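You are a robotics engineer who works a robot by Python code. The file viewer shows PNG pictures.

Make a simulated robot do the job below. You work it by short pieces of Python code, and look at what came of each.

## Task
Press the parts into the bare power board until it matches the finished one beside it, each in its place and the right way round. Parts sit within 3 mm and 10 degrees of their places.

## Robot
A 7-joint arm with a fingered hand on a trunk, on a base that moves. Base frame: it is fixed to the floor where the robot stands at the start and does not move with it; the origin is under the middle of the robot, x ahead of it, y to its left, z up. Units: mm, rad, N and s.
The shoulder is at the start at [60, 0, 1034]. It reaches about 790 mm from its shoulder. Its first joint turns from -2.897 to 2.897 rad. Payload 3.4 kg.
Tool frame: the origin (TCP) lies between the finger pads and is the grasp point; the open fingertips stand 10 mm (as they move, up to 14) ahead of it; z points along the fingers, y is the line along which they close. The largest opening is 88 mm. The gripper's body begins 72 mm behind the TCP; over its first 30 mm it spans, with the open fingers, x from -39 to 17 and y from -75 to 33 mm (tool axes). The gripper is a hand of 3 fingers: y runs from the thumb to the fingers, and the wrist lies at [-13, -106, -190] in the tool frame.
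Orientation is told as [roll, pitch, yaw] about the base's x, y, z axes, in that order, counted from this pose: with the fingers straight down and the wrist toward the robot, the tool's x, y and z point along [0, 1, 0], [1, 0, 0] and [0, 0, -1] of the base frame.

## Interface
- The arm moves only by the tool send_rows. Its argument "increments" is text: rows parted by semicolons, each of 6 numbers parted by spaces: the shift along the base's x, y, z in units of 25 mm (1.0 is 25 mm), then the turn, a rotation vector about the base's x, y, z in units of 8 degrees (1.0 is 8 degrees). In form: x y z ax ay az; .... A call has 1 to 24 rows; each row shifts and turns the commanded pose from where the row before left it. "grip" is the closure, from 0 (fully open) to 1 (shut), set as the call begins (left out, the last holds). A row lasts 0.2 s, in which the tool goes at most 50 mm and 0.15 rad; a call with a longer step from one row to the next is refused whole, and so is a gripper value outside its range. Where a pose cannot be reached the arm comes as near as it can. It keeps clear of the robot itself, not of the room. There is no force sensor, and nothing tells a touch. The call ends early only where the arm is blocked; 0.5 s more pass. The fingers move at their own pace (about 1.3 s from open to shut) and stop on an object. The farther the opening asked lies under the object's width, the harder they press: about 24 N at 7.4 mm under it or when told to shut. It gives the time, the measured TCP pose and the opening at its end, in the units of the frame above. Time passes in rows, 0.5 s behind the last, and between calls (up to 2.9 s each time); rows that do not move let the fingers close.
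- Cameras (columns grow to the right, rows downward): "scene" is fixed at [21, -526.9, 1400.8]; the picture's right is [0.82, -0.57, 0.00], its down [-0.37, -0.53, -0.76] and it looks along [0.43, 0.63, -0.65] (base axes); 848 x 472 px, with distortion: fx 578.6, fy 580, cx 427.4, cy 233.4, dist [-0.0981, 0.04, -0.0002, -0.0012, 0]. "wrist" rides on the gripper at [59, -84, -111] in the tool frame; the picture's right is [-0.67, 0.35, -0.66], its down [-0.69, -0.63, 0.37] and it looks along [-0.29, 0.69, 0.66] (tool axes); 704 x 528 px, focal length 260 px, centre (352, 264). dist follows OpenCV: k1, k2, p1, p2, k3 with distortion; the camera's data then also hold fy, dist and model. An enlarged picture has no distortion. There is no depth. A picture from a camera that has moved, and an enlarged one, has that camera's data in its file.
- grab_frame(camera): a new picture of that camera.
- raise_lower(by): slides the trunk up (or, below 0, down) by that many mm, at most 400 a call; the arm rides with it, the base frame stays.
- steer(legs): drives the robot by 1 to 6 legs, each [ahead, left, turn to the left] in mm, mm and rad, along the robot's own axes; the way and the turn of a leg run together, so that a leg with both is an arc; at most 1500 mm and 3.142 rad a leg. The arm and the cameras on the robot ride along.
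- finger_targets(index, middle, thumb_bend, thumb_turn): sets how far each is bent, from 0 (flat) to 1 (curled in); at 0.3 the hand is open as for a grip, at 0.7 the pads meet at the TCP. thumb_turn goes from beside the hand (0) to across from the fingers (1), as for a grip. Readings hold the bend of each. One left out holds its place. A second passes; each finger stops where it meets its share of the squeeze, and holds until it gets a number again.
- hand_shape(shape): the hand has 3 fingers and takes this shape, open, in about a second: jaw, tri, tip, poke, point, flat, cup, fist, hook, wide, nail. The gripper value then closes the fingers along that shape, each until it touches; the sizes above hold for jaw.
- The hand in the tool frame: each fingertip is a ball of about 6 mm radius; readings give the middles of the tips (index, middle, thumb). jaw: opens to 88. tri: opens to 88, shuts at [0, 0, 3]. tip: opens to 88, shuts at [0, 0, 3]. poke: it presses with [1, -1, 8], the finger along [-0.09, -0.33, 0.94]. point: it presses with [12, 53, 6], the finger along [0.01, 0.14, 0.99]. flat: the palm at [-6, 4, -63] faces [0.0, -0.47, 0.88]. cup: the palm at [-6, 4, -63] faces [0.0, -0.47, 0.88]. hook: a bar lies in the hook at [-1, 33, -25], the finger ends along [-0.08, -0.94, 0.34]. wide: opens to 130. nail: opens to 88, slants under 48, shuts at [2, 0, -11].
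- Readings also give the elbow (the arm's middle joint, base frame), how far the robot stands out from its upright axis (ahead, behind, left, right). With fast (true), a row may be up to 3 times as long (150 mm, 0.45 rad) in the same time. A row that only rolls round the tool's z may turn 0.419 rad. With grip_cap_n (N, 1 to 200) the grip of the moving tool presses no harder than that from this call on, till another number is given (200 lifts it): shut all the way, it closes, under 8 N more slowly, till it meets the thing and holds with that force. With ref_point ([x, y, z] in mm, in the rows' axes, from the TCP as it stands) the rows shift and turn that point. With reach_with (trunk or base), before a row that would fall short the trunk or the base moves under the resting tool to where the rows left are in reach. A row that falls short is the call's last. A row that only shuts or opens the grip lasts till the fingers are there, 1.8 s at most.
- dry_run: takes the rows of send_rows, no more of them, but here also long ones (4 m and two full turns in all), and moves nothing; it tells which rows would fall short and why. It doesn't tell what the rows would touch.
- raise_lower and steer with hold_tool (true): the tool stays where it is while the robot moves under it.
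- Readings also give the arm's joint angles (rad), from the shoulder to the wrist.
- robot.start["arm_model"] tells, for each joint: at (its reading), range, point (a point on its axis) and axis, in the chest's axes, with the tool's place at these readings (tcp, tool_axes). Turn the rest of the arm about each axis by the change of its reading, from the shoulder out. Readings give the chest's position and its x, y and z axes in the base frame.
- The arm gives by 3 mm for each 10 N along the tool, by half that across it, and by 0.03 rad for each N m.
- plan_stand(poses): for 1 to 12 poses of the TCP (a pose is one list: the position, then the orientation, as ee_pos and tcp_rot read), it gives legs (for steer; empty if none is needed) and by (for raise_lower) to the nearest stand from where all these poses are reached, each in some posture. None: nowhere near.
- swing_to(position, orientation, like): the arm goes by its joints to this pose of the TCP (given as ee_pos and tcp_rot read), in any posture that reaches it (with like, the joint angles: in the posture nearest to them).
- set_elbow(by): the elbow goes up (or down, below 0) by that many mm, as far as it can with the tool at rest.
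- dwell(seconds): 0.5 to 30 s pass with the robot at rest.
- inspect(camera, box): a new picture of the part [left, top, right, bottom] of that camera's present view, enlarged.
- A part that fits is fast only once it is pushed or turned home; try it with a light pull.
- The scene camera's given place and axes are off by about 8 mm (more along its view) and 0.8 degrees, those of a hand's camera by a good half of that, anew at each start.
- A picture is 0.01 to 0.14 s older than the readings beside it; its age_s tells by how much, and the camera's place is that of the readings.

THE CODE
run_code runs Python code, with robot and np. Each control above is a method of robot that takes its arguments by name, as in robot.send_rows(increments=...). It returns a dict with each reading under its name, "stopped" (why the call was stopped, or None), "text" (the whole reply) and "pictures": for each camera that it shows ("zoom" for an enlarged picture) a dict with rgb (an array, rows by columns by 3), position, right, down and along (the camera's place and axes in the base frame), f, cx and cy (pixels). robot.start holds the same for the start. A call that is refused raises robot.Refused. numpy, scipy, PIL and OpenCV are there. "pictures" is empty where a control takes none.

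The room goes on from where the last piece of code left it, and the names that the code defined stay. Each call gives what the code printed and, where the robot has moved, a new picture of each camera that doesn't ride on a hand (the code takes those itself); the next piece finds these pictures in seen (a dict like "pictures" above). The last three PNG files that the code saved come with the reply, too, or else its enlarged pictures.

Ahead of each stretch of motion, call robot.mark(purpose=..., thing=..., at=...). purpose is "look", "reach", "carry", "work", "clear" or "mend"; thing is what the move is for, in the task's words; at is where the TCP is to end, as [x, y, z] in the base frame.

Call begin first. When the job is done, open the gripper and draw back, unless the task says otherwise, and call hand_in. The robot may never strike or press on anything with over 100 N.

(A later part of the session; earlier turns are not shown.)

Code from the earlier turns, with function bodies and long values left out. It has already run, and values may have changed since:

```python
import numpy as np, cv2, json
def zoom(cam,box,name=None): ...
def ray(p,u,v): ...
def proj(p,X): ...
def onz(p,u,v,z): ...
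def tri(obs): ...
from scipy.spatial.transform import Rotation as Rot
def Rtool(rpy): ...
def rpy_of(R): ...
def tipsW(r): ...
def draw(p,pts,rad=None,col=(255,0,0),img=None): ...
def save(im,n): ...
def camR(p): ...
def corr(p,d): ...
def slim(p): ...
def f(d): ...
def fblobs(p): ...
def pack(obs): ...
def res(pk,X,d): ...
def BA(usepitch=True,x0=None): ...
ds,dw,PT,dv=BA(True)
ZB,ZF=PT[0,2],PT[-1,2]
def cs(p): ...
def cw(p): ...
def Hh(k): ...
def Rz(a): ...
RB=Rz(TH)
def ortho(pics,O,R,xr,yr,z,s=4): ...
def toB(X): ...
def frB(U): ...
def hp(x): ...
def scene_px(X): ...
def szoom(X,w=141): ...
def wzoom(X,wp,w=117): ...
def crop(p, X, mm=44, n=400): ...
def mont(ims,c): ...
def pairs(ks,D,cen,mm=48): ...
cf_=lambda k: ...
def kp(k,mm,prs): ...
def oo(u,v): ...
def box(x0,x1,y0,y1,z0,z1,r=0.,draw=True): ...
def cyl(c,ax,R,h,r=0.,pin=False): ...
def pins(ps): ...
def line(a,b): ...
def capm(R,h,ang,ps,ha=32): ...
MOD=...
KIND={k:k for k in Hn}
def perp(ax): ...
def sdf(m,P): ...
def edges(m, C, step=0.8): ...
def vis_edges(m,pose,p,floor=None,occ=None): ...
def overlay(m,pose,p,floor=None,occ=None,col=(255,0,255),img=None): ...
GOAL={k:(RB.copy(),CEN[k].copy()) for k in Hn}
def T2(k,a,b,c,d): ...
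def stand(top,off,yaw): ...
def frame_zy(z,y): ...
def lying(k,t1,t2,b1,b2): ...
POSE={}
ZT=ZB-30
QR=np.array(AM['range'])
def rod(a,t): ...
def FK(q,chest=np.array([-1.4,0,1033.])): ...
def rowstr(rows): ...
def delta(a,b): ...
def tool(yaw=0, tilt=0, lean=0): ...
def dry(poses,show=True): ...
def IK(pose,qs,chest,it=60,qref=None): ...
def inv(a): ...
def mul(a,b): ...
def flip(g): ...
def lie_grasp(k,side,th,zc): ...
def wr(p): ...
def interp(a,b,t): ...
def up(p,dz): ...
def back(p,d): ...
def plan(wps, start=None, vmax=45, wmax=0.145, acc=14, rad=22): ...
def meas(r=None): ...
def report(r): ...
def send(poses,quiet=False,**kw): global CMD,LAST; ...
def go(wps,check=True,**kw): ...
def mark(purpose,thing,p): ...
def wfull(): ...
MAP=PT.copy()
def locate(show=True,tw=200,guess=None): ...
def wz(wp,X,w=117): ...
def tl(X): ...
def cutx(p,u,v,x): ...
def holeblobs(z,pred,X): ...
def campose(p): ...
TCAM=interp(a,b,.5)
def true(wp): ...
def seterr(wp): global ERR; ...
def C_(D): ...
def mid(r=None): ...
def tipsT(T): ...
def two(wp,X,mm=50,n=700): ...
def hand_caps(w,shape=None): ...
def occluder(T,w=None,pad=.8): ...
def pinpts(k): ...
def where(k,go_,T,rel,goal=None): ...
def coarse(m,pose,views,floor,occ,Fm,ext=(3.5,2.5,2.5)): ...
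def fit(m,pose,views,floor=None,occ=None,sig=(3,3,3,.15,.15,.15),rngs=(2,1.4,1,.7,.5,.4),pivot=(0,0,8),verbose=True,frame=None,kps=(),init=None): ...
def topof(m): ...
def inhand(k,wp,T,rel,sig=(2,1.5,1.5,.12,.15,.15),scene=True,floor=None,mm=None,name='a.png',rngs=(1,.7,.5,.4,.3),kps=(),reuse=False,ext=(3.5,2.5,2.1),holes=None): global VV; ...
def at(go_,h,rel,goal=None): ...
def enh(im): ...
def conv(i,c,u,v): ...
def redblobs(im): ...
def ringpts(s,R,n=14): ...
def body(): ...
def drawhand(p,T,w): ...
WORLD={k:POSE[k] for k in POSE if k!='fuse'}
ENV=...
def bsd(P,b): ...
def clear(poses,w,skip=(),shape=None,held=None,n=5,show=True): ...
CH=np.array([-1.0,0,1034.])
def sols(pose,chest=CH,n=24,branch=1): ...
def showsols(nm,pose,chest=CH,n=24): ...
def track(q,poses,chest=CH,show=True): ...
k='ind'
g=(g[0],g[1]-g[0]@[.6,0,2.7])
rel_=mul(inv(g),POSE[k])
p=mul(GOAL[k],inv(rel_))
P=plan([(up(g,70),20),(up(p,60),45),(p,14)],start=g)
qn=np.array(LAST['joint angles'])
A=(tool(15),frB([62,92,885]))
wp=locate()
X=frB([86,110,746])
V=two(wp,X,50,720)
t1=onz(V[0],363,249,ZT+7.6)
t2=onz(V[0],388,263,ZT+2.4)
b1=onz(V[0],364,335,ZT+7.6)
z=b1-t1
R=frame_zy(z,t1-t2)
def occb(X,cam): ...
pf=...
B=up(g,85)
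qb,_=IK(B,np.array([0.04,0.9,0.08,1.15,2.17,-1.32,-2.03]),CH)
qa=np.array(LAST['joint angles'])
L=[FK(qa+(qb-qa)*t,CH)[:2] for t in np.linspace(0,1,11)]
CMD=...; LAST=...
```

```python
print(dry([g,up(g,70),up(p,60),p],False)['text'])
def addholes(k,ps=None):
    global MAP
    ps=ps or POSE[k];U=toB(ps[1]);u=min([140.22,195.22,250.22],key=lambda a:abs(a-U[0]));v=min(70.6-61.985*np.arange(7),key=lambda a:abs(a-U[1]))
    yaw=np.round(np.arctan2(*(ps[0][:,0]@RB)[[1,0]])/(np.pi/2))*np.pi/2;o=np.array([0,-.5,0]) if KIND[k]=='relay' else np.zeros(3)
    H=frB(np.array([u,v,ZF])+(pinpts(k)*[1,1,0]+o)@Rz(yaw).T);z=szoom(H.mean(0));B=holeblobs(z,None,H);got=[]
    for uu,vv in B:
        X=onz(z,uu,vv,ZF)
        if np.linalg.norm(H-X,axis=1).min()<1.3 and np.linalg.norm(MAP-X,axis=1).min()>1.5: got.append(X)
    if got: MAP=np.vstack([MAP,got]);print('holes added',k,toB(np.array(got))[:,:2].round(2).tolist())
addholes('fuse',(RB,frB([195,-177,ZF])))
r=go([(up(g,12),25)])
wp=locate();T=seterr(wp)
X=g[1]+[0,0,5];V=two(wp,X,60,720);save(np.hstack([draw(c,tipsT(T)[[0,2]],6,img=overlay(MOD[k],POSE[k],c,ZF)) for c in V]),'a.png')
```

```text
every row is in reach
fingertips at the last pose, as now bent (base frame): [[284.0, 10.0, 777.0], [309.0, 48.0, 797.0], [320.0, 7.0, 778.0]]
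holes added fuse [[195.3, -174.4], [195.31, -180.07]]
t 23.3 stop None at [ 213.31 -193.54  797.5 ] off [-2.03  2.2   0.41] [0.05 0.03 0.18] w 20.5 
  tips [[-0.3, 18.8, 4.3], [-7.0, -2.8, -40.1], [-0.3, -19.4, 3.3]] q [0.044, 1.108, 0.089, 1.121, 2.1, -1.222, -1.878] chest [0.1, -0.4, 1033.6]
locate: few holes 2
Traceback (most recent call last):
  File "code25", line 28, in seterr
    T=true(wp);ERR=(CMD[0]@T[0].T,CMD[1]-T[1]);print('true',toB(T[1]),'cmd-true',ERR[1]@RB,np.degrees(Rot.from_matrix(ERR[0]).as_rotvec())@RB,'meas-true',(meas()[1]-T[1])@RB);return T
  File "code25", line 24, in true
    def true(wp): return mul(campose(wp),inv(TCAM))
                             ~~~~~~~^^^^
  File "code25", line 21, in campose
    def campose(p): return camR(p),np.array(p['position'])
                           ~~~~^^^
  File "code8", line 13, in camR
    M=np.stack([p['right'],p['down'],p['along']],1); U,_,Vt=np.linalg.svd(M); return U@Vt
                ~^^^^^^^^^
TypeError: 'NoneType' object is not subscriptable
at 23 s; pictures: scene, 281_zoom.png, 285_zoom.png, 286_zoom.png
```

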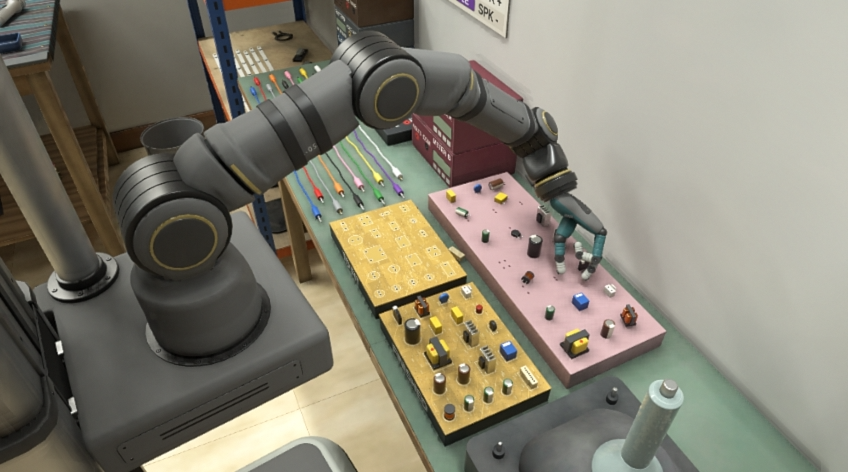

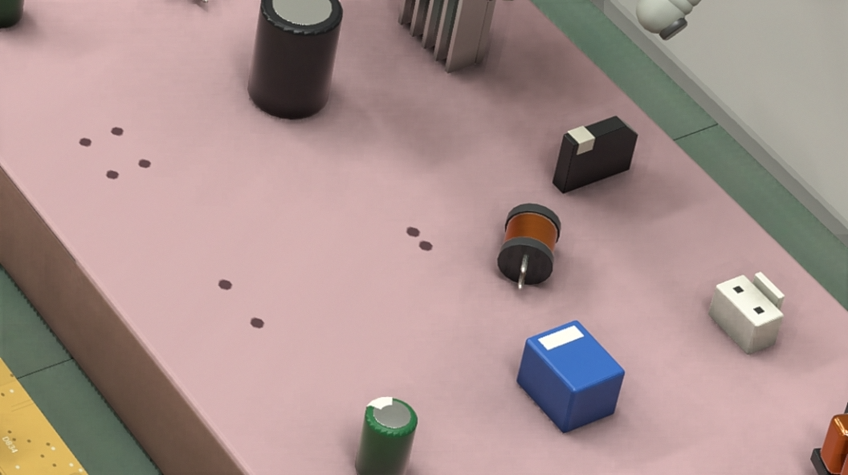

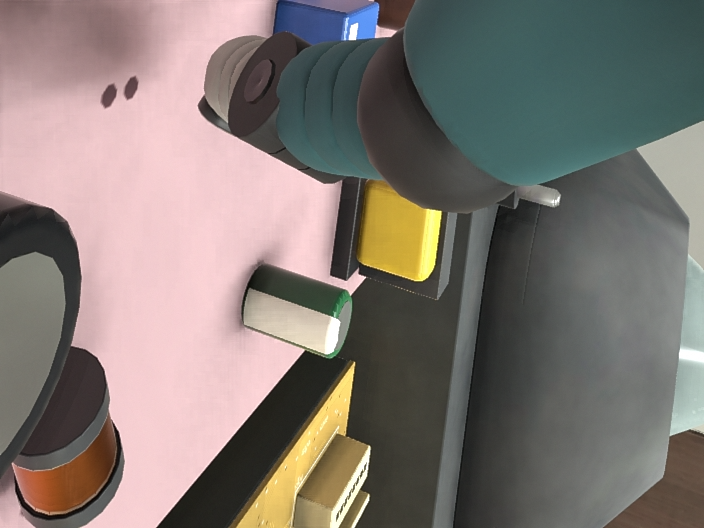

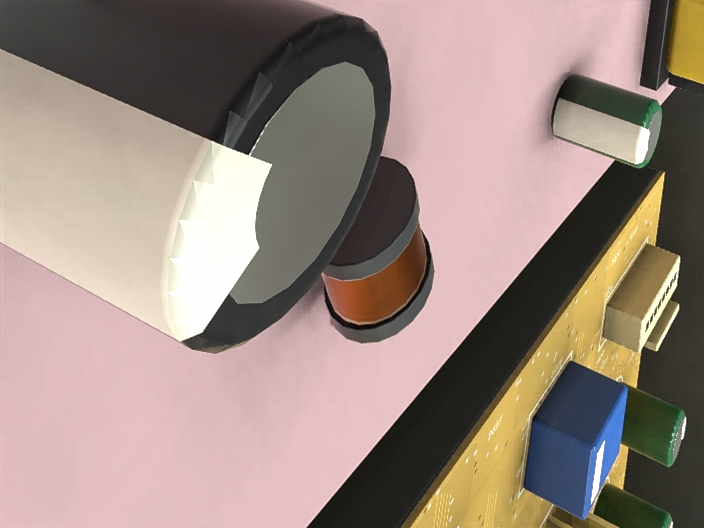

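```python
z=szoom(frB([185,-180,785]));z2=szoom(frB([185,-180,785]));print(np.abs(z['rgb'].astype(int)-z2['rgb']).max(),z['age_s'])
save(draw(z,tipsW(LAST),6,img=overlay(MOD[k],POSE[k],z,ZF)),'a.png')
w=robot.grab_frame(camera='wrist')['pictures']['wrist'];save(w['rgb'],'b.png')
P=plan([(up(g,12),25)],start=B);print([round(p_[1][2],1) for p_ in P]);print(LAST['text'])
```

```text
5 0.084
[np.float64(855.5), np.float64(831.8), np.float64(809.0), np.float64(797.1)]
clock: 23.3
ee_pos: [555.9, -139.6, 797.5]
tcp_rot: [-0.628, 0.001, -0.934]
gripper_width: 20.5
shape: tip
bend: [0.58, 0.93, 0.6, 1.0]
fingertips: [[-0.3, 18.8, 4.3], [-7.0, -2.8, -40.1], [-0.3, -19.4, 3.3]]
joint angles: [0.044, 1.108, 0.089, 1.121, 2.1, -1.222, -1.878]
elbow: [307.9, -8.9, 1121.0]
joints allow a turn about the tool's z of: [0.524, -1.047]
trunk travel left (down, up): [-507.0, 83.0]
robot x, y, heading: [1.4, -0.3, -0.003]
stands out: [625.0, 245.0, 237.0, 237.0]
chest position: [0.1, -0.4, 1033.6]
chest axes: [[1.0, 0.0, -0.0002], [0.0, 1.0, -0.0005], [0.0002, 0.0005, 1.0]]
at 23 s; pictures: a.png, b.png
```

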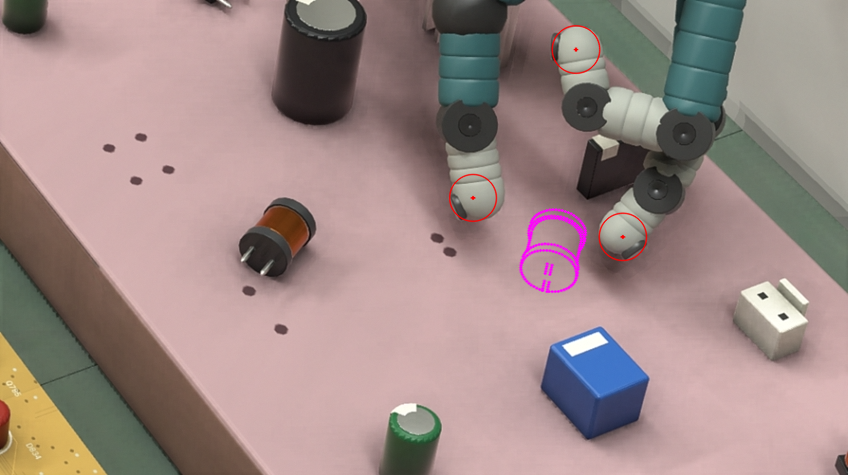

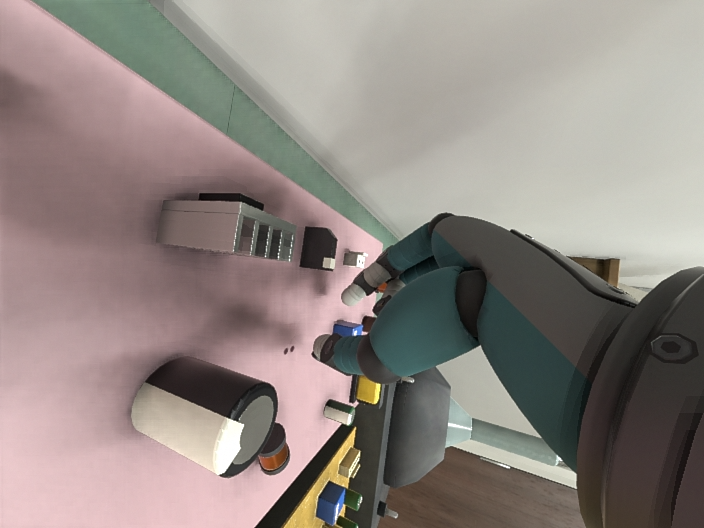

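```python
X=onz(z,277,238,ZF+7);c=crop(szoom(X),X,40,720);save(c['rgb'],'b.png')
t1=onz(z,242,260,ZF+7);t2=onz(z,262,274,ZF+7);b1=onz(z,252,247,ZF+7);b2=onz(z,272,261,ZF+7);print(toB(t1),toB(t2),toB(b1),toB(b2))
R=frame_zy(b1+b2-t1-t2,b1-b2);pi_=(R,(b1+b2)/2)
def lyfit(k,pose,V,occ=None,kps=(),rngs=(1.5,1,.7,.5,.4),zs=.05):
    R,t=pose;ax=R[:,2];Fm=np.stack([ax,np.cross([0,0,1.],ax),[0,0,1.]],1)
    ps=fit(MOD[KIND[k]],pose,V,floor=None,occ=occ,sig=(2,2,zs,.2,.01,.15),frame=Fm,kps=kps,rngs=rngs)
    print(' ',k,toB(ps[1]),'axis',ps[0][:,2]@RB,'y',ps[0][:,1]@RB);return ps
pi_=lyfit(k,pi_,[c]);save(overlay(MOD[k],pi_,c),'a.png');POSE[k]=pi_;WORLD[k]=pi_
for th in(30,35,40,45):
    g=lie_grasp(k,1,th,8);g=(g[0],g[1]-g[0]@[.6,0,2.7]);print(th);clear(g,26,skip=[k])
    for G_ in(GOAL[k],flip(GOAL[k])):
        rel_=mul(inv(g),POSE[k]);p=mul(G_,inv(rel_));print('   hand toward',-p[0][:,2]@RB,'thumb',-p[0][:,1]@RB,wr(p).round());clear(p,20,skip=[k],n=3)
        print('   ',dry([up(CMD,30),up(g,40),g,up(g,60),up(p,60),p],False)['text'].split('\n')[0])
```

```text
[ 140.23 -165.33  782.41] [ 142.13 -171.78  782.41] [ 145.12 -162.43  782.41] [ 147.   -168.92  782.41]
  fit shift [-0.1  -0.42 -0.  ] turn [-4.14  0.32 -1.45] med 0.11 n 218 sd [0.09 0.05 0.05] [3.7  0.4  0.37] kp []
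  ind [ 146.09 -165.9   782.45] axis [ 0.87  0.49 -0.  ] y [-0.49  0.87 -0.07]
30
  clear [('foam', (0.5, 'f', 0)), ('big', (20.2, 'f', 0)), ('bench', (35.4, 'f', 0)), ('relay', (41.1, 'f', 0)), ('hsa', (44.8, 'b', 0))]
   hand toward [-0.87 -0.06  0.5 ] thumb [-0.07  1.   -0.  ] [137. 129. 862.]
  clear [('platform', (-64.8, 'b', 0)), ('board', (1.1, 'f', 0)), ('fin', (11.8, 'f', 0))]
    would fall short: row 5, 6 (row 5: joint 4 at its end (1 is at the shoulder); short by 91.0 mm and 0.646 rad; the last pose is in reach with the trunk moved by -500.0 mm; with reach_with the robot looks for a place from which the rows are in reach)
   hand toward [0.87 0.06 0.5 ] thumb [ 0.07 -1.   -0.  ] [ 466. -111.  862.]
  clear [('board', (1.1, 'f', 0)), ('fin_wcon', (2.3, 'b', 0)), ('fin_choke', (9.9, 'f', 0))]
    would fall short: row 5, 6 (row 5: joint 2, 7 at its end (1 is at the shoulder); short by 58.0 mm and 0.75 rad; another posture of the arm reaches the last pose; with reach_with the robot looks for a place from which the rows are in reach)
35
  clear [('foam', (0.6, 'f', 0)), ('big', (15.8, 'f', 0)), ('hsa', (34.9, 'b', 0)), ('bench', (35.5, 'f', 0)), ('relay', (41.4, 'f', 0))]
   hand toward [-0.82 -0.06  0.57] thumb [-0.07  1.   -0.  ] [145. 128. 877.]
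  clear [('platform', (-58.3, 'b', 0)), ('board', (1.2, 'f', 0)), ('fin', (13.4, 'f', 0))]
    would fall short: row 5, 6 (row 5: joint 4 at its end (1 is at the shoulder); short by 80.0 mm and 0.559 rad; the last pose is in reach with the trunk moved by -500.0 mm; with reach_with the robot looks for a place from which the rows are in reach)
   hand toward [0.82 0.06 0.57] thumb [ 0.07 -1.   -0.  ] [ 458. -110.  877.]
  clear [('board', (1.2, 'f', 0)), ('fin_choke', (11.3, 'f', 0)), ('fin_wcon', (11.8, 'b', 0))]
    would fall short: row 5, 6 (row 5: joint 2, 7 at its end (1 is at the shoulder); short by 60.0 mm and 0.768 rad; another posture of the arm reaches the last pose; with reach_with the robot looks for a place from which the rows are in reach)
40
  clear [('foam', (0.6, 'f', 0)), ('big', (11.2, 'f', 0)), ('hsa', (26.0, 'b', 0)), ('bench', (35.5, 'f', 0)), ('rect', (38.0, 'f', 0))]
   hand toward [-0.77 -0.06  0.64] thumb [-0.07  1.   -0.  ] [154. 127. 891.]
  clear [('platform', (-44.2, 'b', 0)), ('board', (1.2, 'f', 0)), ('fin', (15.1, 'f', 0))]
    would fall short: row 5, 6 (row 5: joint 4 at its end (1 is at the shoulder); short by 71.0 mm and 0.506 rad; the last pose is in reach with the trunk moved by -450.0 mm; with reach_with the robot looks for a place from which the rows are in reach)
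   hand toward [0.77 0.06 0.64] thumb [ 0.07 -1.   -0.  ] [ 449. -109.  891.]
  clear [('board', (1.2, 'f', 0)), ('fin_choke', (13.2, 'f', 0)), ('fin', (16.4, 'f', 0))]
    would fall short: row 5, 6 (row 5: joint 2, 7 at its end (1 is at the shoulder); short by 62.0 mm and 0.803 rad; another posture of the arm reaches the last pose; with reach_with the robot looks for a place from which the rows are in reach)
45
  clear [('foam', (0.6, 'f', 0)), ('big', (6.6, 'f', 0)), ('hsa', (18.8, 'b', 0)), ('yl', (33.4, 'b', 0)), ('rect', (33.7, 'f', 0))]
   hand toward [-0.71 -0.05  0.7 ] thumb [-0.07  1.   -0.  ] [165. 127. 905.]
  clear [('platform', (-31.0, 'b', 0)), ('board', (1.2, 'f', 0)), ('fin', (15.8, 'f', 0))]
    would fall short: row 5, 6 (row 5: joint 4 at its end (1 is at the shoulder); short by 63.0 mm and 0.436 rad; the last pose is in reach with the trunk moved by -450.0 mm; with reach_with the robot looks for a place from which the rows are in reach)
   hand toward [0.71 0.05 0.7 ] thumb [ 0.07 -1.   -0.  ] [ 439. -108.  905.]
  clear [('board', (1.2, 'f', 0)), ('fin_choke', (15.4, 'f', 0)), ('fin', (16.9, 'f', 0))]
    would fall short: row 5, 6 (row 5: joint 2, 7 at its end (1 is at the shoulder); short by 65.0 mm and 0.838 rad; another posture of the arm reaches the last pose; with reach_with the robot looks for a place from which the rows are in reach)
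at 23 s; pictures: scene, b.png, a.png
```

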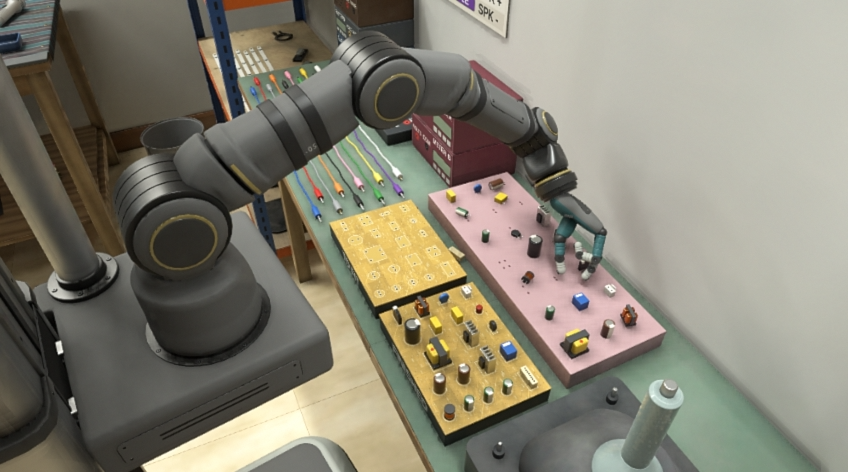

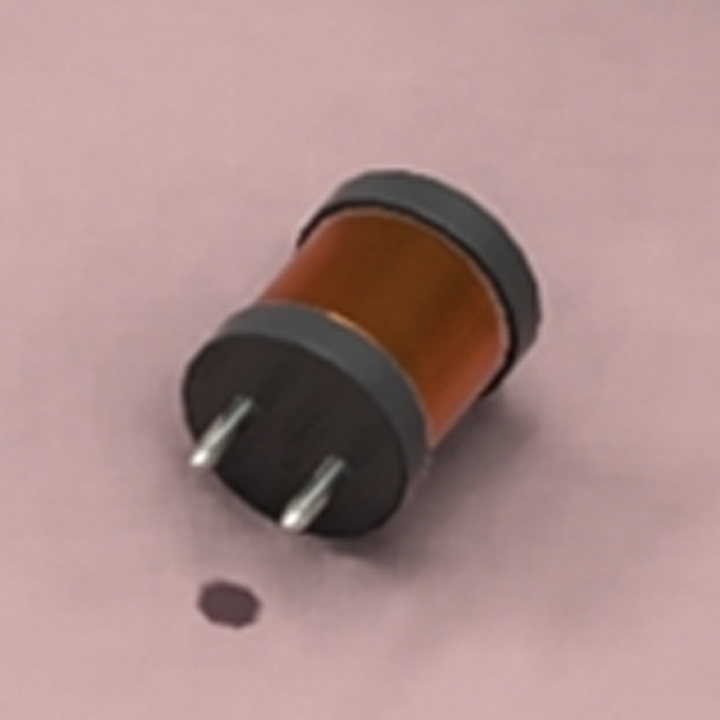

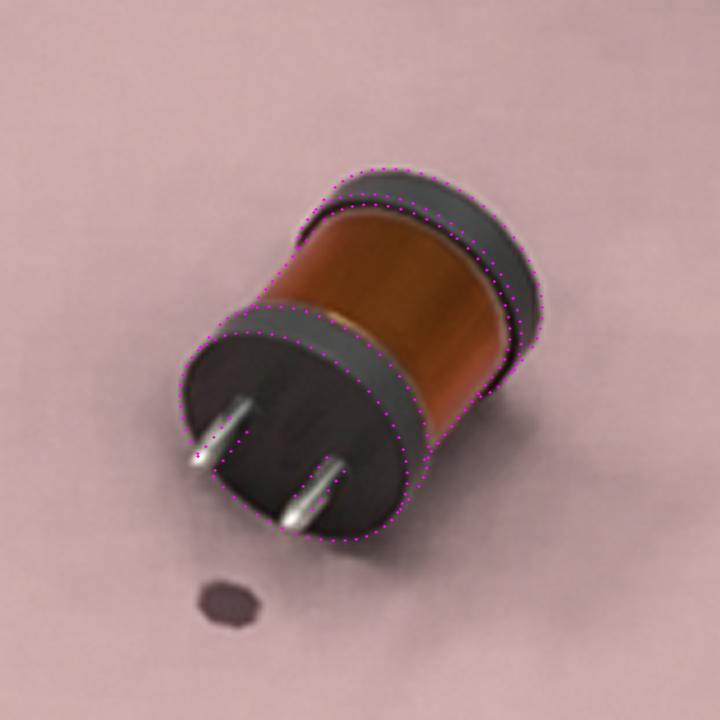

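```python
pi_=lyfit(k,pi_,[c],kps=[(0,(0,3,-6),196,465),(0,(0,-3,-6),284,528),(0,(0,3,0),248,403),(0,(0,-3,0),338,464)],rngs=(.7,.5,.4));POSE[k]=pi_;WORLD[k]=pi_
# standing parts sit on the foam's grid
for kk in('ya','bdisc','ga','gb','hsa','hsb','big','rect','relay','wcon','trafo','bra'):
    ps=POSE[kk];U=toB(ps[1]);u=min([140.25,195.25,250.25],key=lambda a:abs(a-U[0]));v=min(70.6-61.985*np.arange(7),key=lambda a:abs(a-U[1]))
    yaw=np.round(np.arctan2(*(ps[0][:,0]@RB)[[1,0]])/(np.pi/2))*np.pi/2
    POSE[kk]=WORLD[kk]=(RB@Rz(yaw),frB([u,v-(.5 if kk=='relay' else 0),ZF]))
def worldocc(skip,T=None,w=None):
    oh=occluder(T,w,1.5) if T is not None else None
    def occ(X,cam):
        if len(X)==0: return np.zeros(0,bool)
        o=oh(X,cam) if oh else np.zeros(len(X),bool);V=cam-X;L=np.linalg.norm(V,axis=1);V=V/L[:,None];c=X.mean(0);v=V.mean(0)
        for kk,(R,t) in WORLD.items():
            if kk in skip: continue
            s=(t+R[:,2]*10-c)@v
            if s<-10 or np.linalg.norm(t+R[:,2]*10-c-s*v)>48: continue
            ts=np.clip(s+np.arange(-30,31,2.5),1,L.min());o|=sdf(MOD[KIND[kk]],(X[:,None]+V[:,None]*ts[None,:,None]-t)@R).min(1)<1
        for nm in('board','foam','fin'):
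            ts=np.arange(2,90,3.);o|=bsd(toB(X[:,None]+V[:,None]*ts[None,:,None]),ENV[nm]).min(1)<-.3
        return o
    return occ
def locate2(skip=(),w=None,nmax=6,name=None):
    wf=robot.grab_frame(camera='wrist')['pictures']['wrist'];nom=campose(wf);g0=mul(meas(),TCAM);e=mul(inv(nom),g0)
    d=.5*(dw+np.r_[e[1],Rot.from_matrix(e[0]).as_rotvec()]);d0_=d.copy();wp=corr(wf,d);wp['d']=d;T=true(wp);c=[]
    for kk,(R,t) in WORLD.items():
        X=t+R[:,2]*8;dep=(X-wp['position'])@wp['along'];u,v=proj(wp,X)[0]
        if kk in skip or dep<45 or dep>330 or not(25<u<680 and 25<v<505): continue
        P,Tn,Wt=vis_edges(MOD[KIND[kk]],(R,t),wp,t[2] if R[2,2]>.9 else None,worldocc([kk],T,w))
        if len(P)>30: c.append((dep,kk,X))
    c.sort(key=lambda a:a[0]);items=[]
    for dep,kk,X in c[:nmax]:
        z=wz(wp,X,int(np.clip(260/dep*62*1.5,117,400)));items.append((kk,z,cv2.GaussianBlur(np.sqrt(z['rgb'].astype(np.float32))*16,(0,0),1.2),z['position'].copy()))
    def camz(z,d):
        q=dict(z);cc=corr(wf,d);q.update({a:cc[a] for a in('position','right','down','along')});return q
    for rg in(3.5,2.5,1.7,1.1,.7,.5,.4):
        M=[]
        for kk,z,g,_ in items:
            p=camz(z,d);R,t=WORLD[kk];P,Tn,Wt=vis_edges(MOD[KIND[kk]],(R,t),p,t[2] if R[2,2]>.9 else None,worldocc([kk],true(p),w))
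            if len(P)<5: continue
            X=P@R.T+t;uv=proj(p,X);dd=proj(p,X+.1*Tn@R.T)-uv;ln=np.linalg.norm(dd,axis=1);n=np.c_[-dd[:,1],dd[:,0]]/ln[:,None];sc=p['f']/((X-p['position'])@p['along']).mean()
            s=np.linspace(-rg-.15,rg+.15,81)*sc;Q=(uv[:,None]+n[:,None]*s[None,:,None]).astype(np.float32);I=cv2.remap(g,Q[...,0],Q[...,1],cv2.INTER_LINEAR,borderMode=cv2.BORDER_REPLICATE)
            gr=np.linalg.norm(np.gradient(I,axis=1),axis=2)/(s[1]-s[0]);lm=np.zeros_like(gr,bool);lm[:,1:-1]=(gr[:,1:-1]>=gr[:,2:])&(gr[:,1:-1]>=gr[:,:-2])
            scr=np.sqrt(gr)*lm*np.exp(-.5*(s/(rg*sc))**2);j=scr.argmax(1);gm=gr[np.arange(len(j)),j]
            ok=(scr.max(1)>0)&(gm>2)&(ln>.02*sc)&(uv[:,0]>3)&(uv[:,0]<700)&(uv[:,1]>3)&(uv[:,1]<524)
            M.append((z,X[ok],n[ok],(uv+n*s[j][:,None])[ok],(Wt*np.clip(gm/12,0,1))[ok]*min(1,150/max(ok.sum(),1)),sc))
        F=lambda x:np.concatenate([((proj(camz(z,x),X)-q)*n).sum(1)/sc for z,X,n,q,w_,sc in M]);w0=np.concatenate([m[4] for m in M]);sg=np.array([2,2,2,.004,.004,.004])
        for it in range(4):
            e=F(d);J=np.stack([(F(d+h)-e)/h.sum() for h in np.diag([.01]*3+[.0001]*3)],1);ww=w0/(1+(e/(rg*.35))**2)/.25**2/4
            A=J.T@(J*ww[:,None])+np.diag(1/sg**2);d=d-np.linalg.solve(A,J.T@(ww*e)+(d-d0_)/sg**2)
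    print('locate2',[i[0] for i in items],'med',np.median(np.abs(F(d))).round(2),'d',d[:3],d[3:]*1e3);wp=corr(wf,d);wp['d']=d
    if name: save(cv2.resize(mont([overlay(MOD[KIND[kk]],WORLD[kk],camz(z,d),None,worldocc([kk],true(wp),w)) for kk,z,g,_ in items],3),None,fx=.7,fy=.7),name)
    return wp
wp=locate2(w=26,name='a.png');T=seterr(wp)
X=T[1]+T[0]@[0,0,0];V=two(wp,X,64,720);save(np.hstack([c['rgb'] for c in V]),'b.png')
```

```text
fit shift [ 0.03  0.01 -0.  ] turn [17.73  0.33 -0.42] med 0.11 n 225 sd [0.09 0.05 0.05] [1.82 0.38 0.29] kp [-0.07  0.02  0.08  0.01 -0.05  0.05 -0.03  0.12]
  ind [ 146.08 -165.84  782.5 ] axis [ 0.88  0.48 -0.01] y [-0.47  0.85  0.23]
locate2 ['big', 'hsb', 'ind', 'rect', 'gb', 'relay'] med 0.06 d [ 0.98 -3.21  2.56] [-6.22 -0.98 -0.08]
true [ 214.09 -193.22  796.56] cmd-true [ 1.26 -2.52  0.53] [-0.17 -0.03  0.01] meas-true [-0.77 -0.32  0.94]
at 23 s; pictures: a.png, b.png
```

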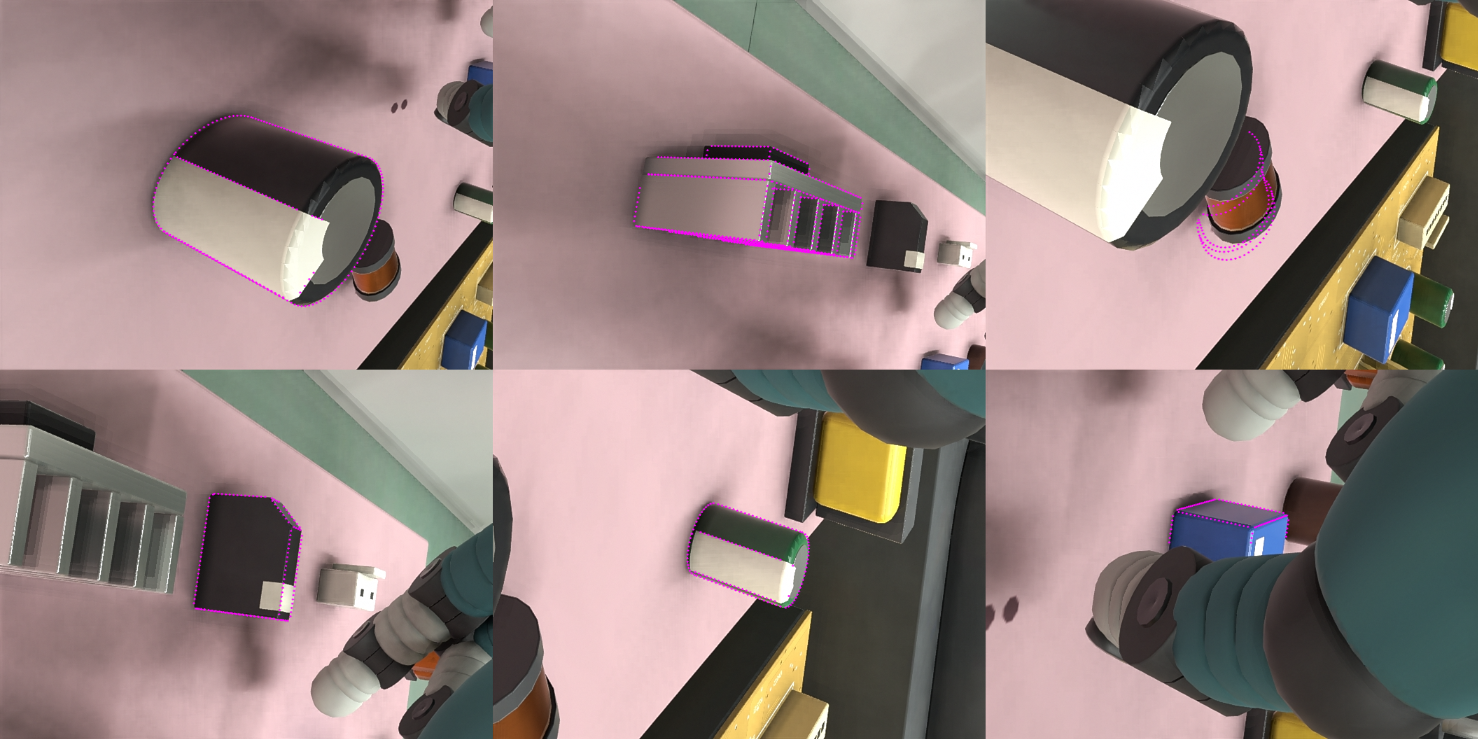

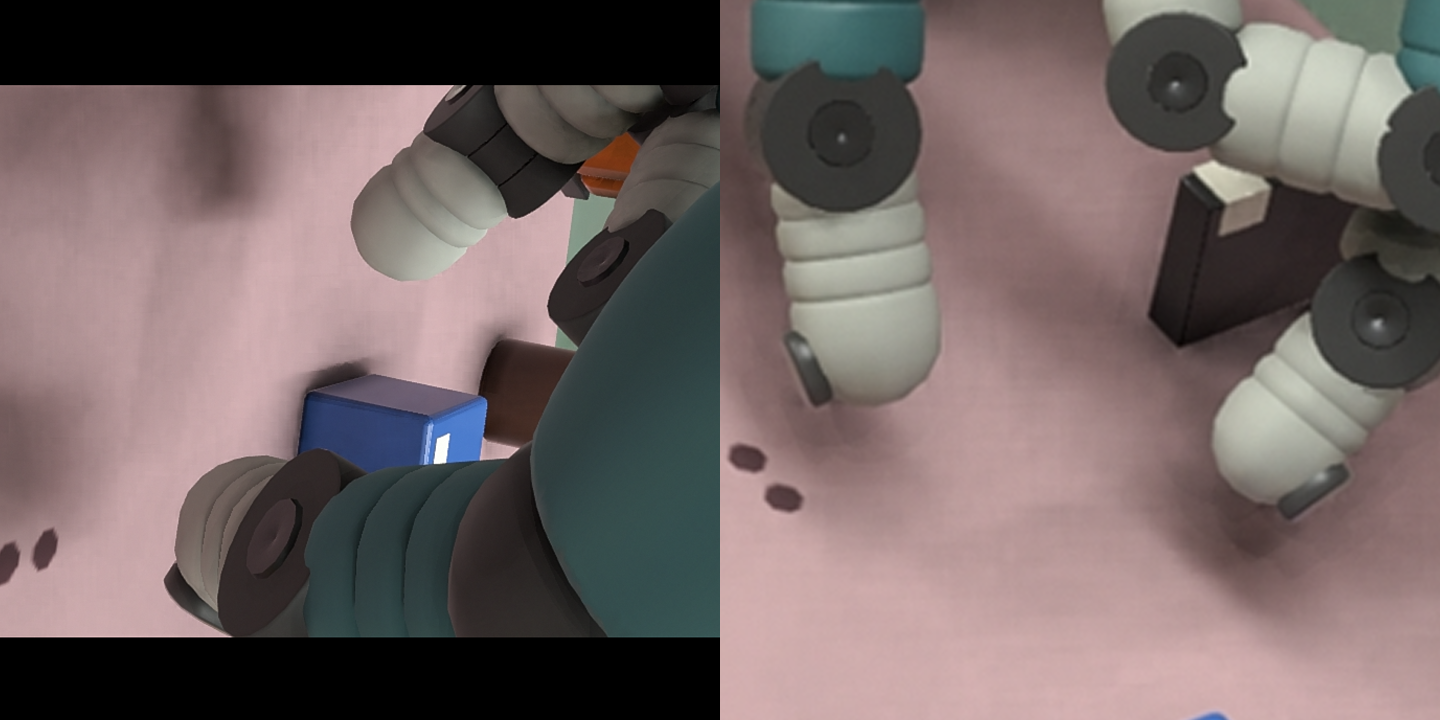

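```python
Xi=POSE[k][1]+POSE[k][0][:,2]*8;Vi=[crop(wz(wp,Xi,200),Xi,50,720),crop(szoom(Xi),Xi,50,720)]
save(np.hstack([overlay(MOD[k],POSE[k],c_) for c_ in Vi]),'a.png');print([c_['age_s'] for c_ in Vi])
m=T
def tl(X): return (X-T[1])@T[0]
X,e=tri([(V[0],411,222),(V[1],555,440)]);print('index',tl(X),e);X,e=tri([(V[0],247,527),(V[1],153,338)]);print('thumb',tl(X),e)
for nm,u,v,x in(('thIP',122,135,-9),('thnail',103,403,0),('thnail0',73,335,0),('idxDIP',660,320,-7),('idxnail',565,516,0),('idxnail0',626,468,0),('midDIP',457,84,-15)):
    o,d=ray(V[1],u,v);o=tl(o);d=d@T[0];print(nm,o+d*(x-o[0])/d[0])
```

```text
[0.102, 0.084]
index [ 0.04 17.94  2.84] [0.2, 0.2]
thumb [  1.39 -17.93   2.54] [0.1, 0.1]
thIP [ -9.   -24.27 -15.66]
thnail [  0.   -20.81   9.09]
thnail0 [  0.   -24.69   3.75]
idxDIP [ -7.    23.9  -10.29]
idxnail [ 0.   20.13  9.33]
idxnail0 [ 0.   24.23  3.92]
midDIP [-15.     2.56 -27.2 ]
at 23 s; pictures: a.png
```

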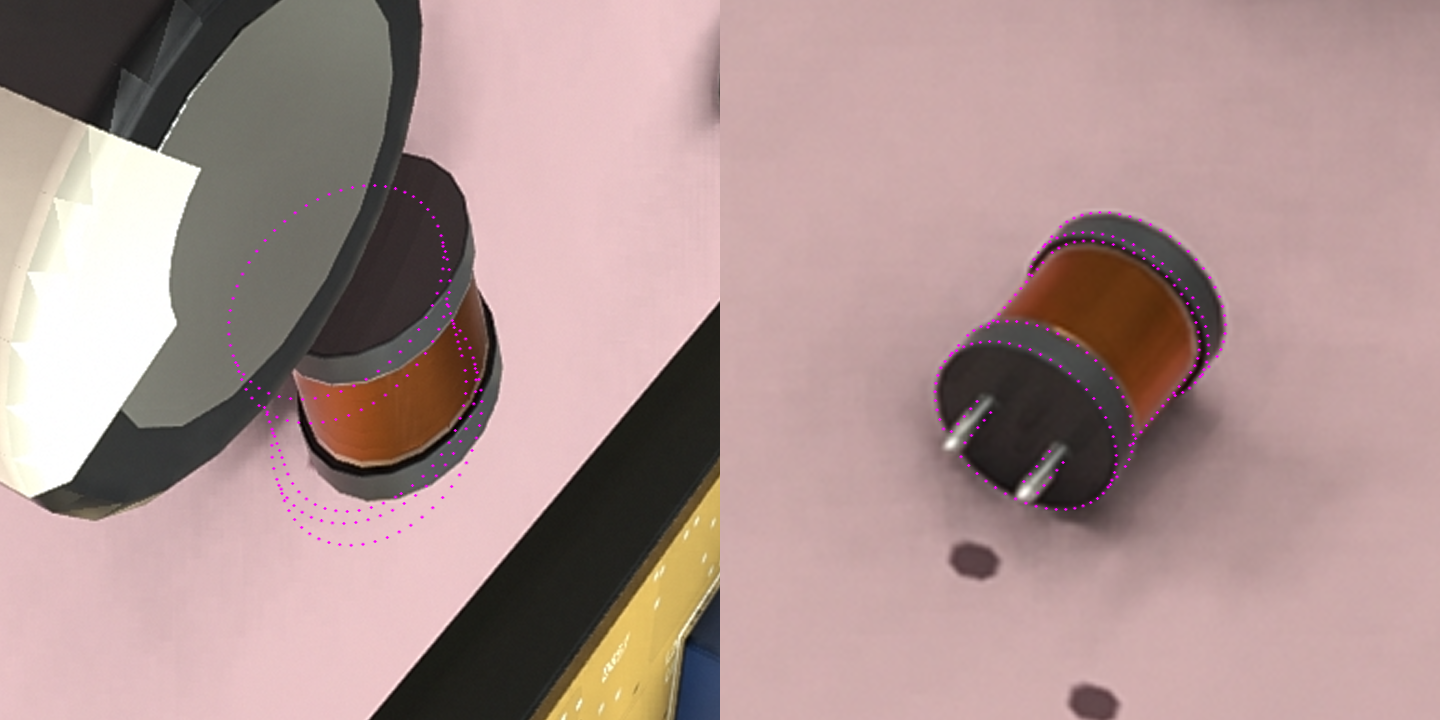

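```python
LAST=robot.dwell(seconds=2);report(LAST)
z=cs(zoom('scene',[400,170,620,330]));save(z['rgb'],'a.png')
save(robot.grab_frame(camera='wrist')['pictures']['wrist']['rgb'],'b.png')
```

```text
t 25.4 stop None at [ 213.31 -193.54  797.7 ] off [-2.03  2.2   0.61] [0.05 0.03 0.18] w 20.5 
  tips [[-0.3, 18.8, 4.3], [-7.0, -2.8, -40.1], [-0.3, -19.4, 3.3]] q [0.044, 1.107, 0.089, 1.122, 2.1, -1.22, -1.878] chest [0.1, -0.4, 1033.6]
at 25 s; pictures: scene, a.png, b.png
```

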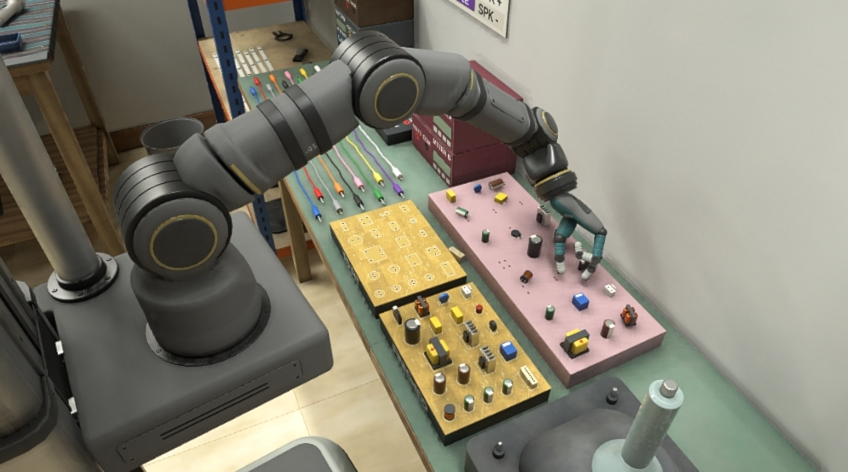

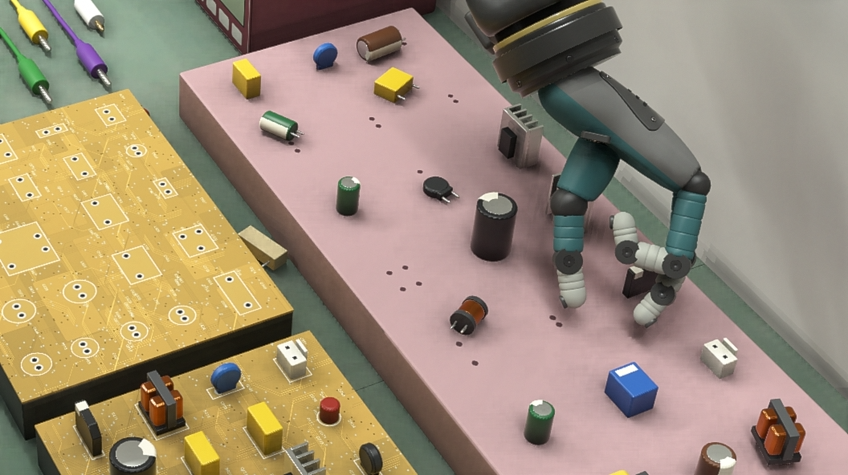

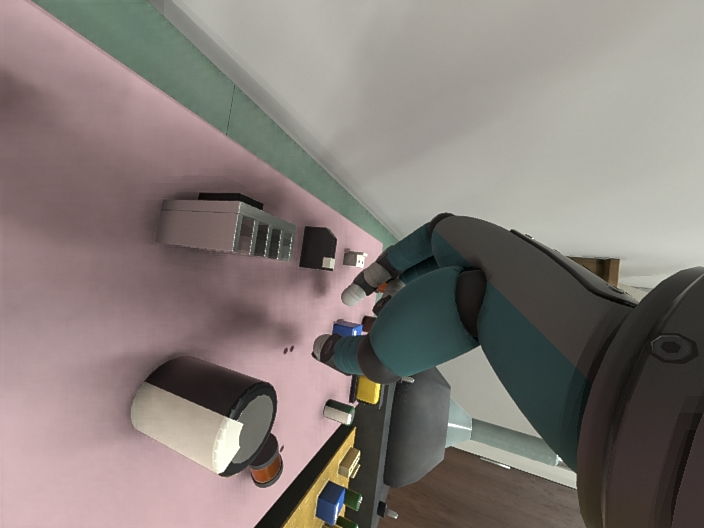

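```python
wp=locate2(skip=[k],w=26);T=seterr(wp)
Xi=onz(z,469,315,ZF+7);Vi=[crop(wz(wp,Xi,200),Xi,44,720),crop(szoom(Xi),Xi,44,720)]
R=POSE[k][0];pi_=(R,Xi-R[:,2]*8);pi_=lyfit(k,pi_,Vi,occ=worldocc([k]),zs=.2);save(np.hstack([overlay(MOD[k],pi_,c_,occ=worldocc([k])) for c_ in Vi]),'a.png')
```

```text
locate2 ['big', 'hsb', 'rect', 'gb', 'relay', 'wcon'] med 0.06 d [ 0.88 -3.04  2.42] [-5.7  -0.58  0.23]
true [ 214.02 -193.19  796.82] cmd-true [ 1.32 -2.55  0.27] [-0.17 -0.   -0.03] meas-true [-0.71 -0.35  0.88]
  fit shift [-0.24 -0.02 -0.03] turn [-11.13  -0.47   0.34] med 0.1 n 373 sd [0.06 0.03 0.05] [2.33 0.29 0.27] kp []
  ind [ 144.85 -163.73  782.42] axis [ 0.87  0.49 -0.  ] y [-0.49  0.87  0.04]
at 25 s; pictures: a.png
```

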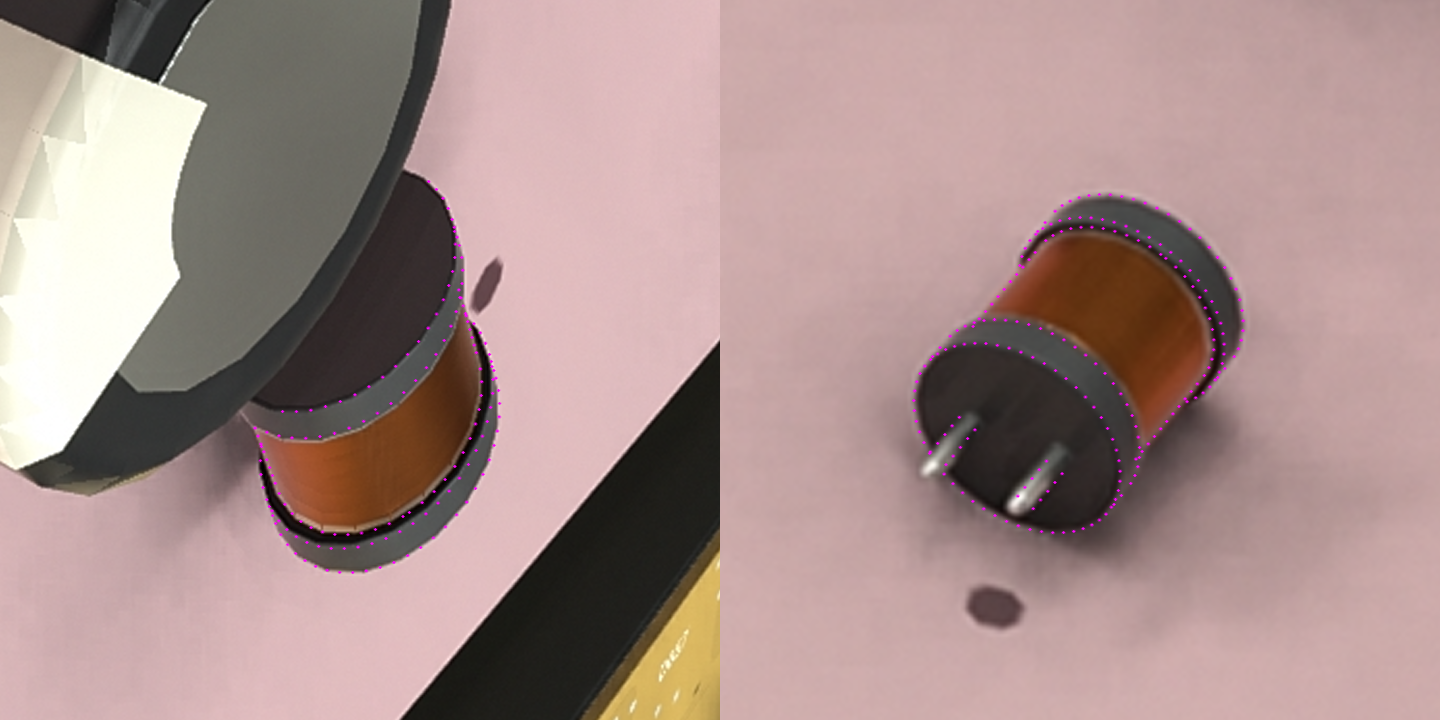

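```python
pi_=lyfit(k,pi_,Vi,occ=worldocc([k]),zs=.2,kps=[(1,(0,3,-6),204,474),(1,(0,-3,-6),291,516),(1,(0,3,0),253,417),(1,(0,-3,0),341,452)],rngs=(.7,.5,.4));POSE[k]=WORLD[k]=pi_
MID=np.array([.7,0,2.7])
_plan=plan
def plan(wps,start=None,vmax=42,wmax=.145,acc=9,rad=22): return _plan(wps,start,vmax,wmax,acc,rad)
def lg(k,side,th,zc,dz=0):
    g=lie_grasp(k,side,th,zc);return (g[0],g[1]-g[0]@MID+[0,0,dz])
g=lg(k,1,40,8.3);rel_=mul(inv(g),POSE[k]);p=mul(flip(GOAL[k]),inv(rel_));print(-p[0][:,2]@RB,-p[0][:,1]@RB);clear(p,20,skip=[k])
mid_=interp(CMD,g,.45);mid_=(mid_[0],np.r_[mid_[1][:2],g[1][2]+42])
W_=[(up(CMD,20),20),(mid_,25),(C_(up(g,30)),20),(C_(up(g,13)),7)];P=plan(W_);print(len(P));o=clear(P,25)
assert o[0][1][0]>4
mark('reach','orange inductor',g);r=go(W_)
def look_at(k,wp,T,w,name='a.png',mm=50,lying=True):
    ps=POSE[k];m=MOD[KIND[k]];X=ps[1]+ps[0][:,2]*(topof(m)/2-(2 if lying else 0));V=[crop(wz(wp,X,int(mm*3)),X,mm,720),crop(szoom(X),X,mm,720)];oc=worldocc([k],T,w)
    fl=None if lying else ps[1][2]
    q=lyfit(k,ps,V,occ=oc,zs=.3,rngs=(1,.7,.5,.4)) if lying else fit(m,ps,V,floor=fl,occ=oc,sig=(1,1,.3,.02,.02,.03),rngs=(1,.7,.5,.4))
    a=w/2+5.5;tp=T[1]+np.array([[.7,a,2.7],[.7,-a,2.7]])@T[0].T
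    save(np.hstack([draw(c,tp,6,img=overlay(m,q,c,fl,oc)) for c in V]),name);globals()['VV']=V;return q
wp=locate2(skip=[k],w=25);T=seterr(wp);q=look_at(k,wp,T,25)
```

```text
fit shift [0.1  0.02 0.  ] turn [-4.72 -0.3  -0.18] med 0.1 n 380 sd [0.06 0.03 0.04] [1.58 0.27 0.22] kp [ 0.04  0.06  0.11 -0.15 -0.05  0.06 -0.05  0.25]
  ind [ 144.92 -163.64  782.38] axis [0.87 0.48 0.  ] y [-0.48  0.87 -0.04]
[0.76 0.03 0.64] [ 0.04 -1.   -0.  ]
  clear [('board', (1.4, 'f', 0)), ('fin_choke', (12.7, 'f', 0)), ('fin', (16.3, 'f', 0)), ('fin_rect', (17.9, 'f', 0)), ('fin_wcon', (22.9, 'b', 0))]
8
  clear [('ind', (7.1, 'f', 7)), ('foam', (13.9, 'f', 7)), ('big', (21.1, 'f', 7)), ('rect', (26.7, 'f', 0)), ('wcon', (27.7, 'f', 0))]
t 27.4 stop None at [ 154.79 -160.61  797.3 ] off [ 0.24  0.98 -0.88] [-0.11 -0.09  0.01] w 20.5 
  tips [[-0.3, 18.8, 4.3], [-7.0, -2.8, -40.1], [-0.3, -19.4, 3.3]] q [-0.01, 1.117, 0.117, 1.131, 2.232, -1.489, -1.707] chest [-0.0, -0.3, 1033.6]
locate2 ['ntc', 'hsb', 'big', 'rect', 'fin_wcon', 'fin_fuse'] med 0.06 d [ 1.51 -2.19  1.23] [-4.61 -1.01 -1.44]
true [ 154.23 -159.35  798.07] cmd-true [ 0.32 -2.24  0.11] [-0.02 -0.04 -0.04] meas-true [ 0.56 -1.25 -0.77]
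  fit shift [-0.2  -0.13  0.15] turn [-0.07  0.1   0.21] med 0.08 n 397 sd [0.06 0.04 0.04] [1.53 0.28 0.25] kp []
  ind [ 144.82 -163.87  782.54] axis [ 0.87  0.49 -0.  ] y [-0.49  0.87 -0.04]
at 27 s; pictures: scene, a.png
```

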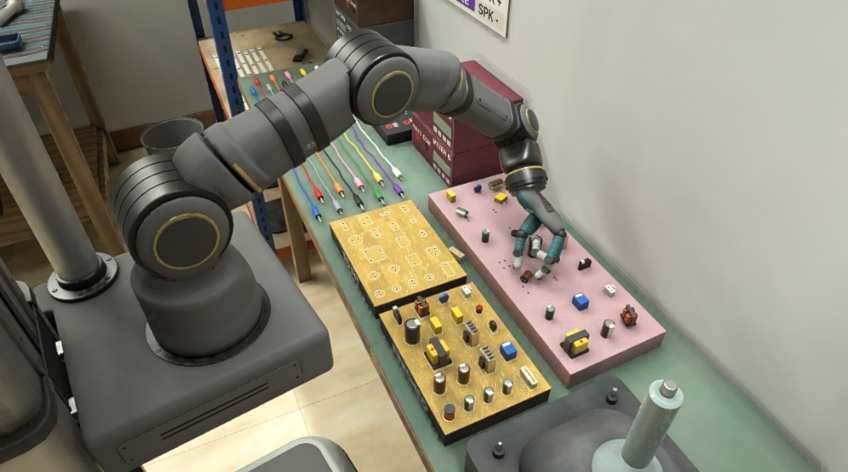

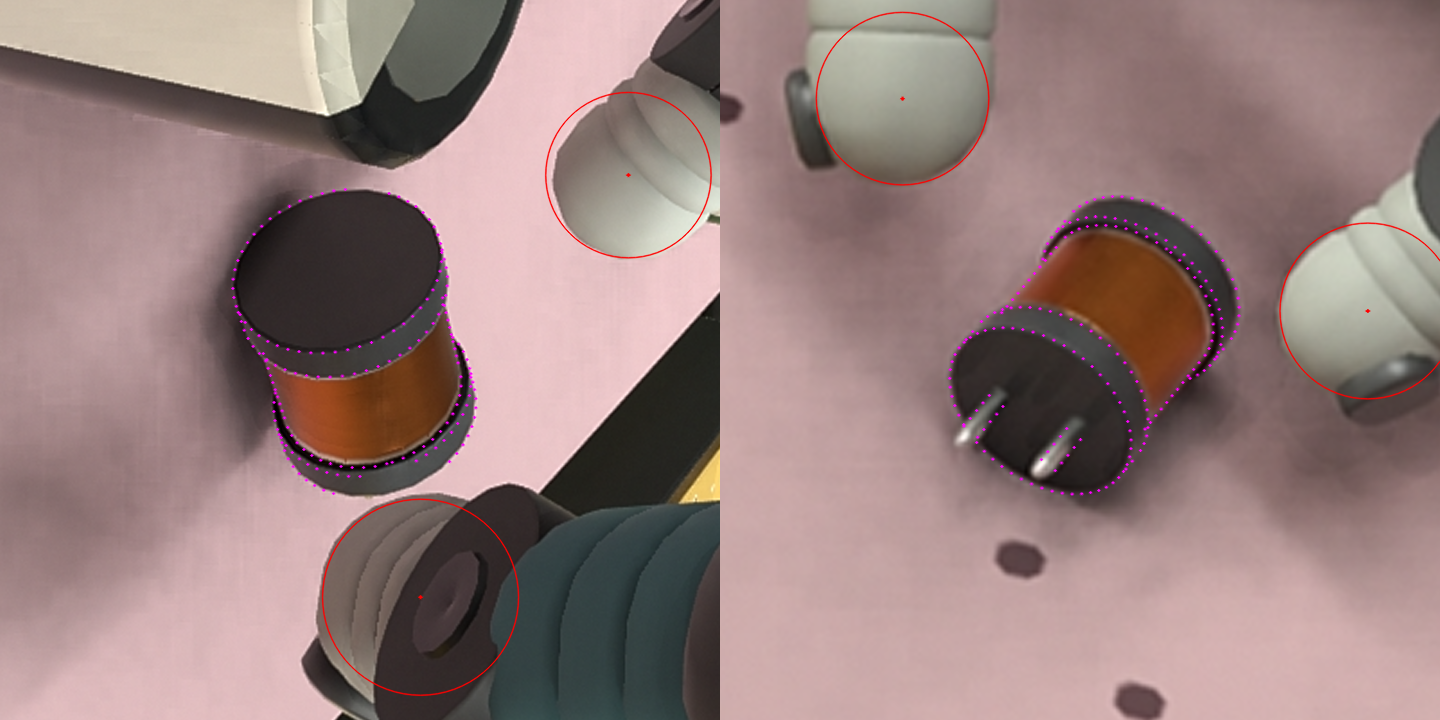

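```python
r=go([(C_(g),4)]);wp=locate2(skip=[k],w=25);T=seterr(wp);print('left',(g[1]-T[1])@RB);q=look_at(k,wp,T,25)
```

```text
t 28.6 stop None at [ 154.79 -161.31  785.1 ] off [ 1.25 -0.04  0.08] [-0.25 -0.05  0.14] w 20.5 
  tips [[-0.3, 18.8, 4.3], [-7.0, -2.8, -40.1], [-0.3, -19.4, 3.3]] q [-0.01, 1.152, 0.117, 1.115, 2.227, -1.477, -1.695] chest [-0.0, -0.3, 1033.6]
locate2 ['ntc', 'hsb', 'big', 'rect', 'fin_wcon', 'fin_fuse'] med 0.06 d [ 2.87 -2.64  2.04] [-5.94 -1.94 -3.41]
true [ 153.95 -159.41  785.18] cmd-true [-0.4  -1.86 -0.16] [ 0.06 -0.08 -0.07] meas-true [ 0.84 -1.9  -0.08]
left [-0.73  0.37 -0.28]
  fit shift [-0.33 -0.14  0.18] turn [-0.4   0.23  0.03] med 0.09 n 351 sd [0.07 0.04 0.04] [2.08 0.29 0.27] kp []
  ind [ 144.7  -163.92  782.58] axis [ 0.87  0.48 -0.  ] y [-0.48  0.87 -0.05]
at 29 s; pictures: scene, a.png
```

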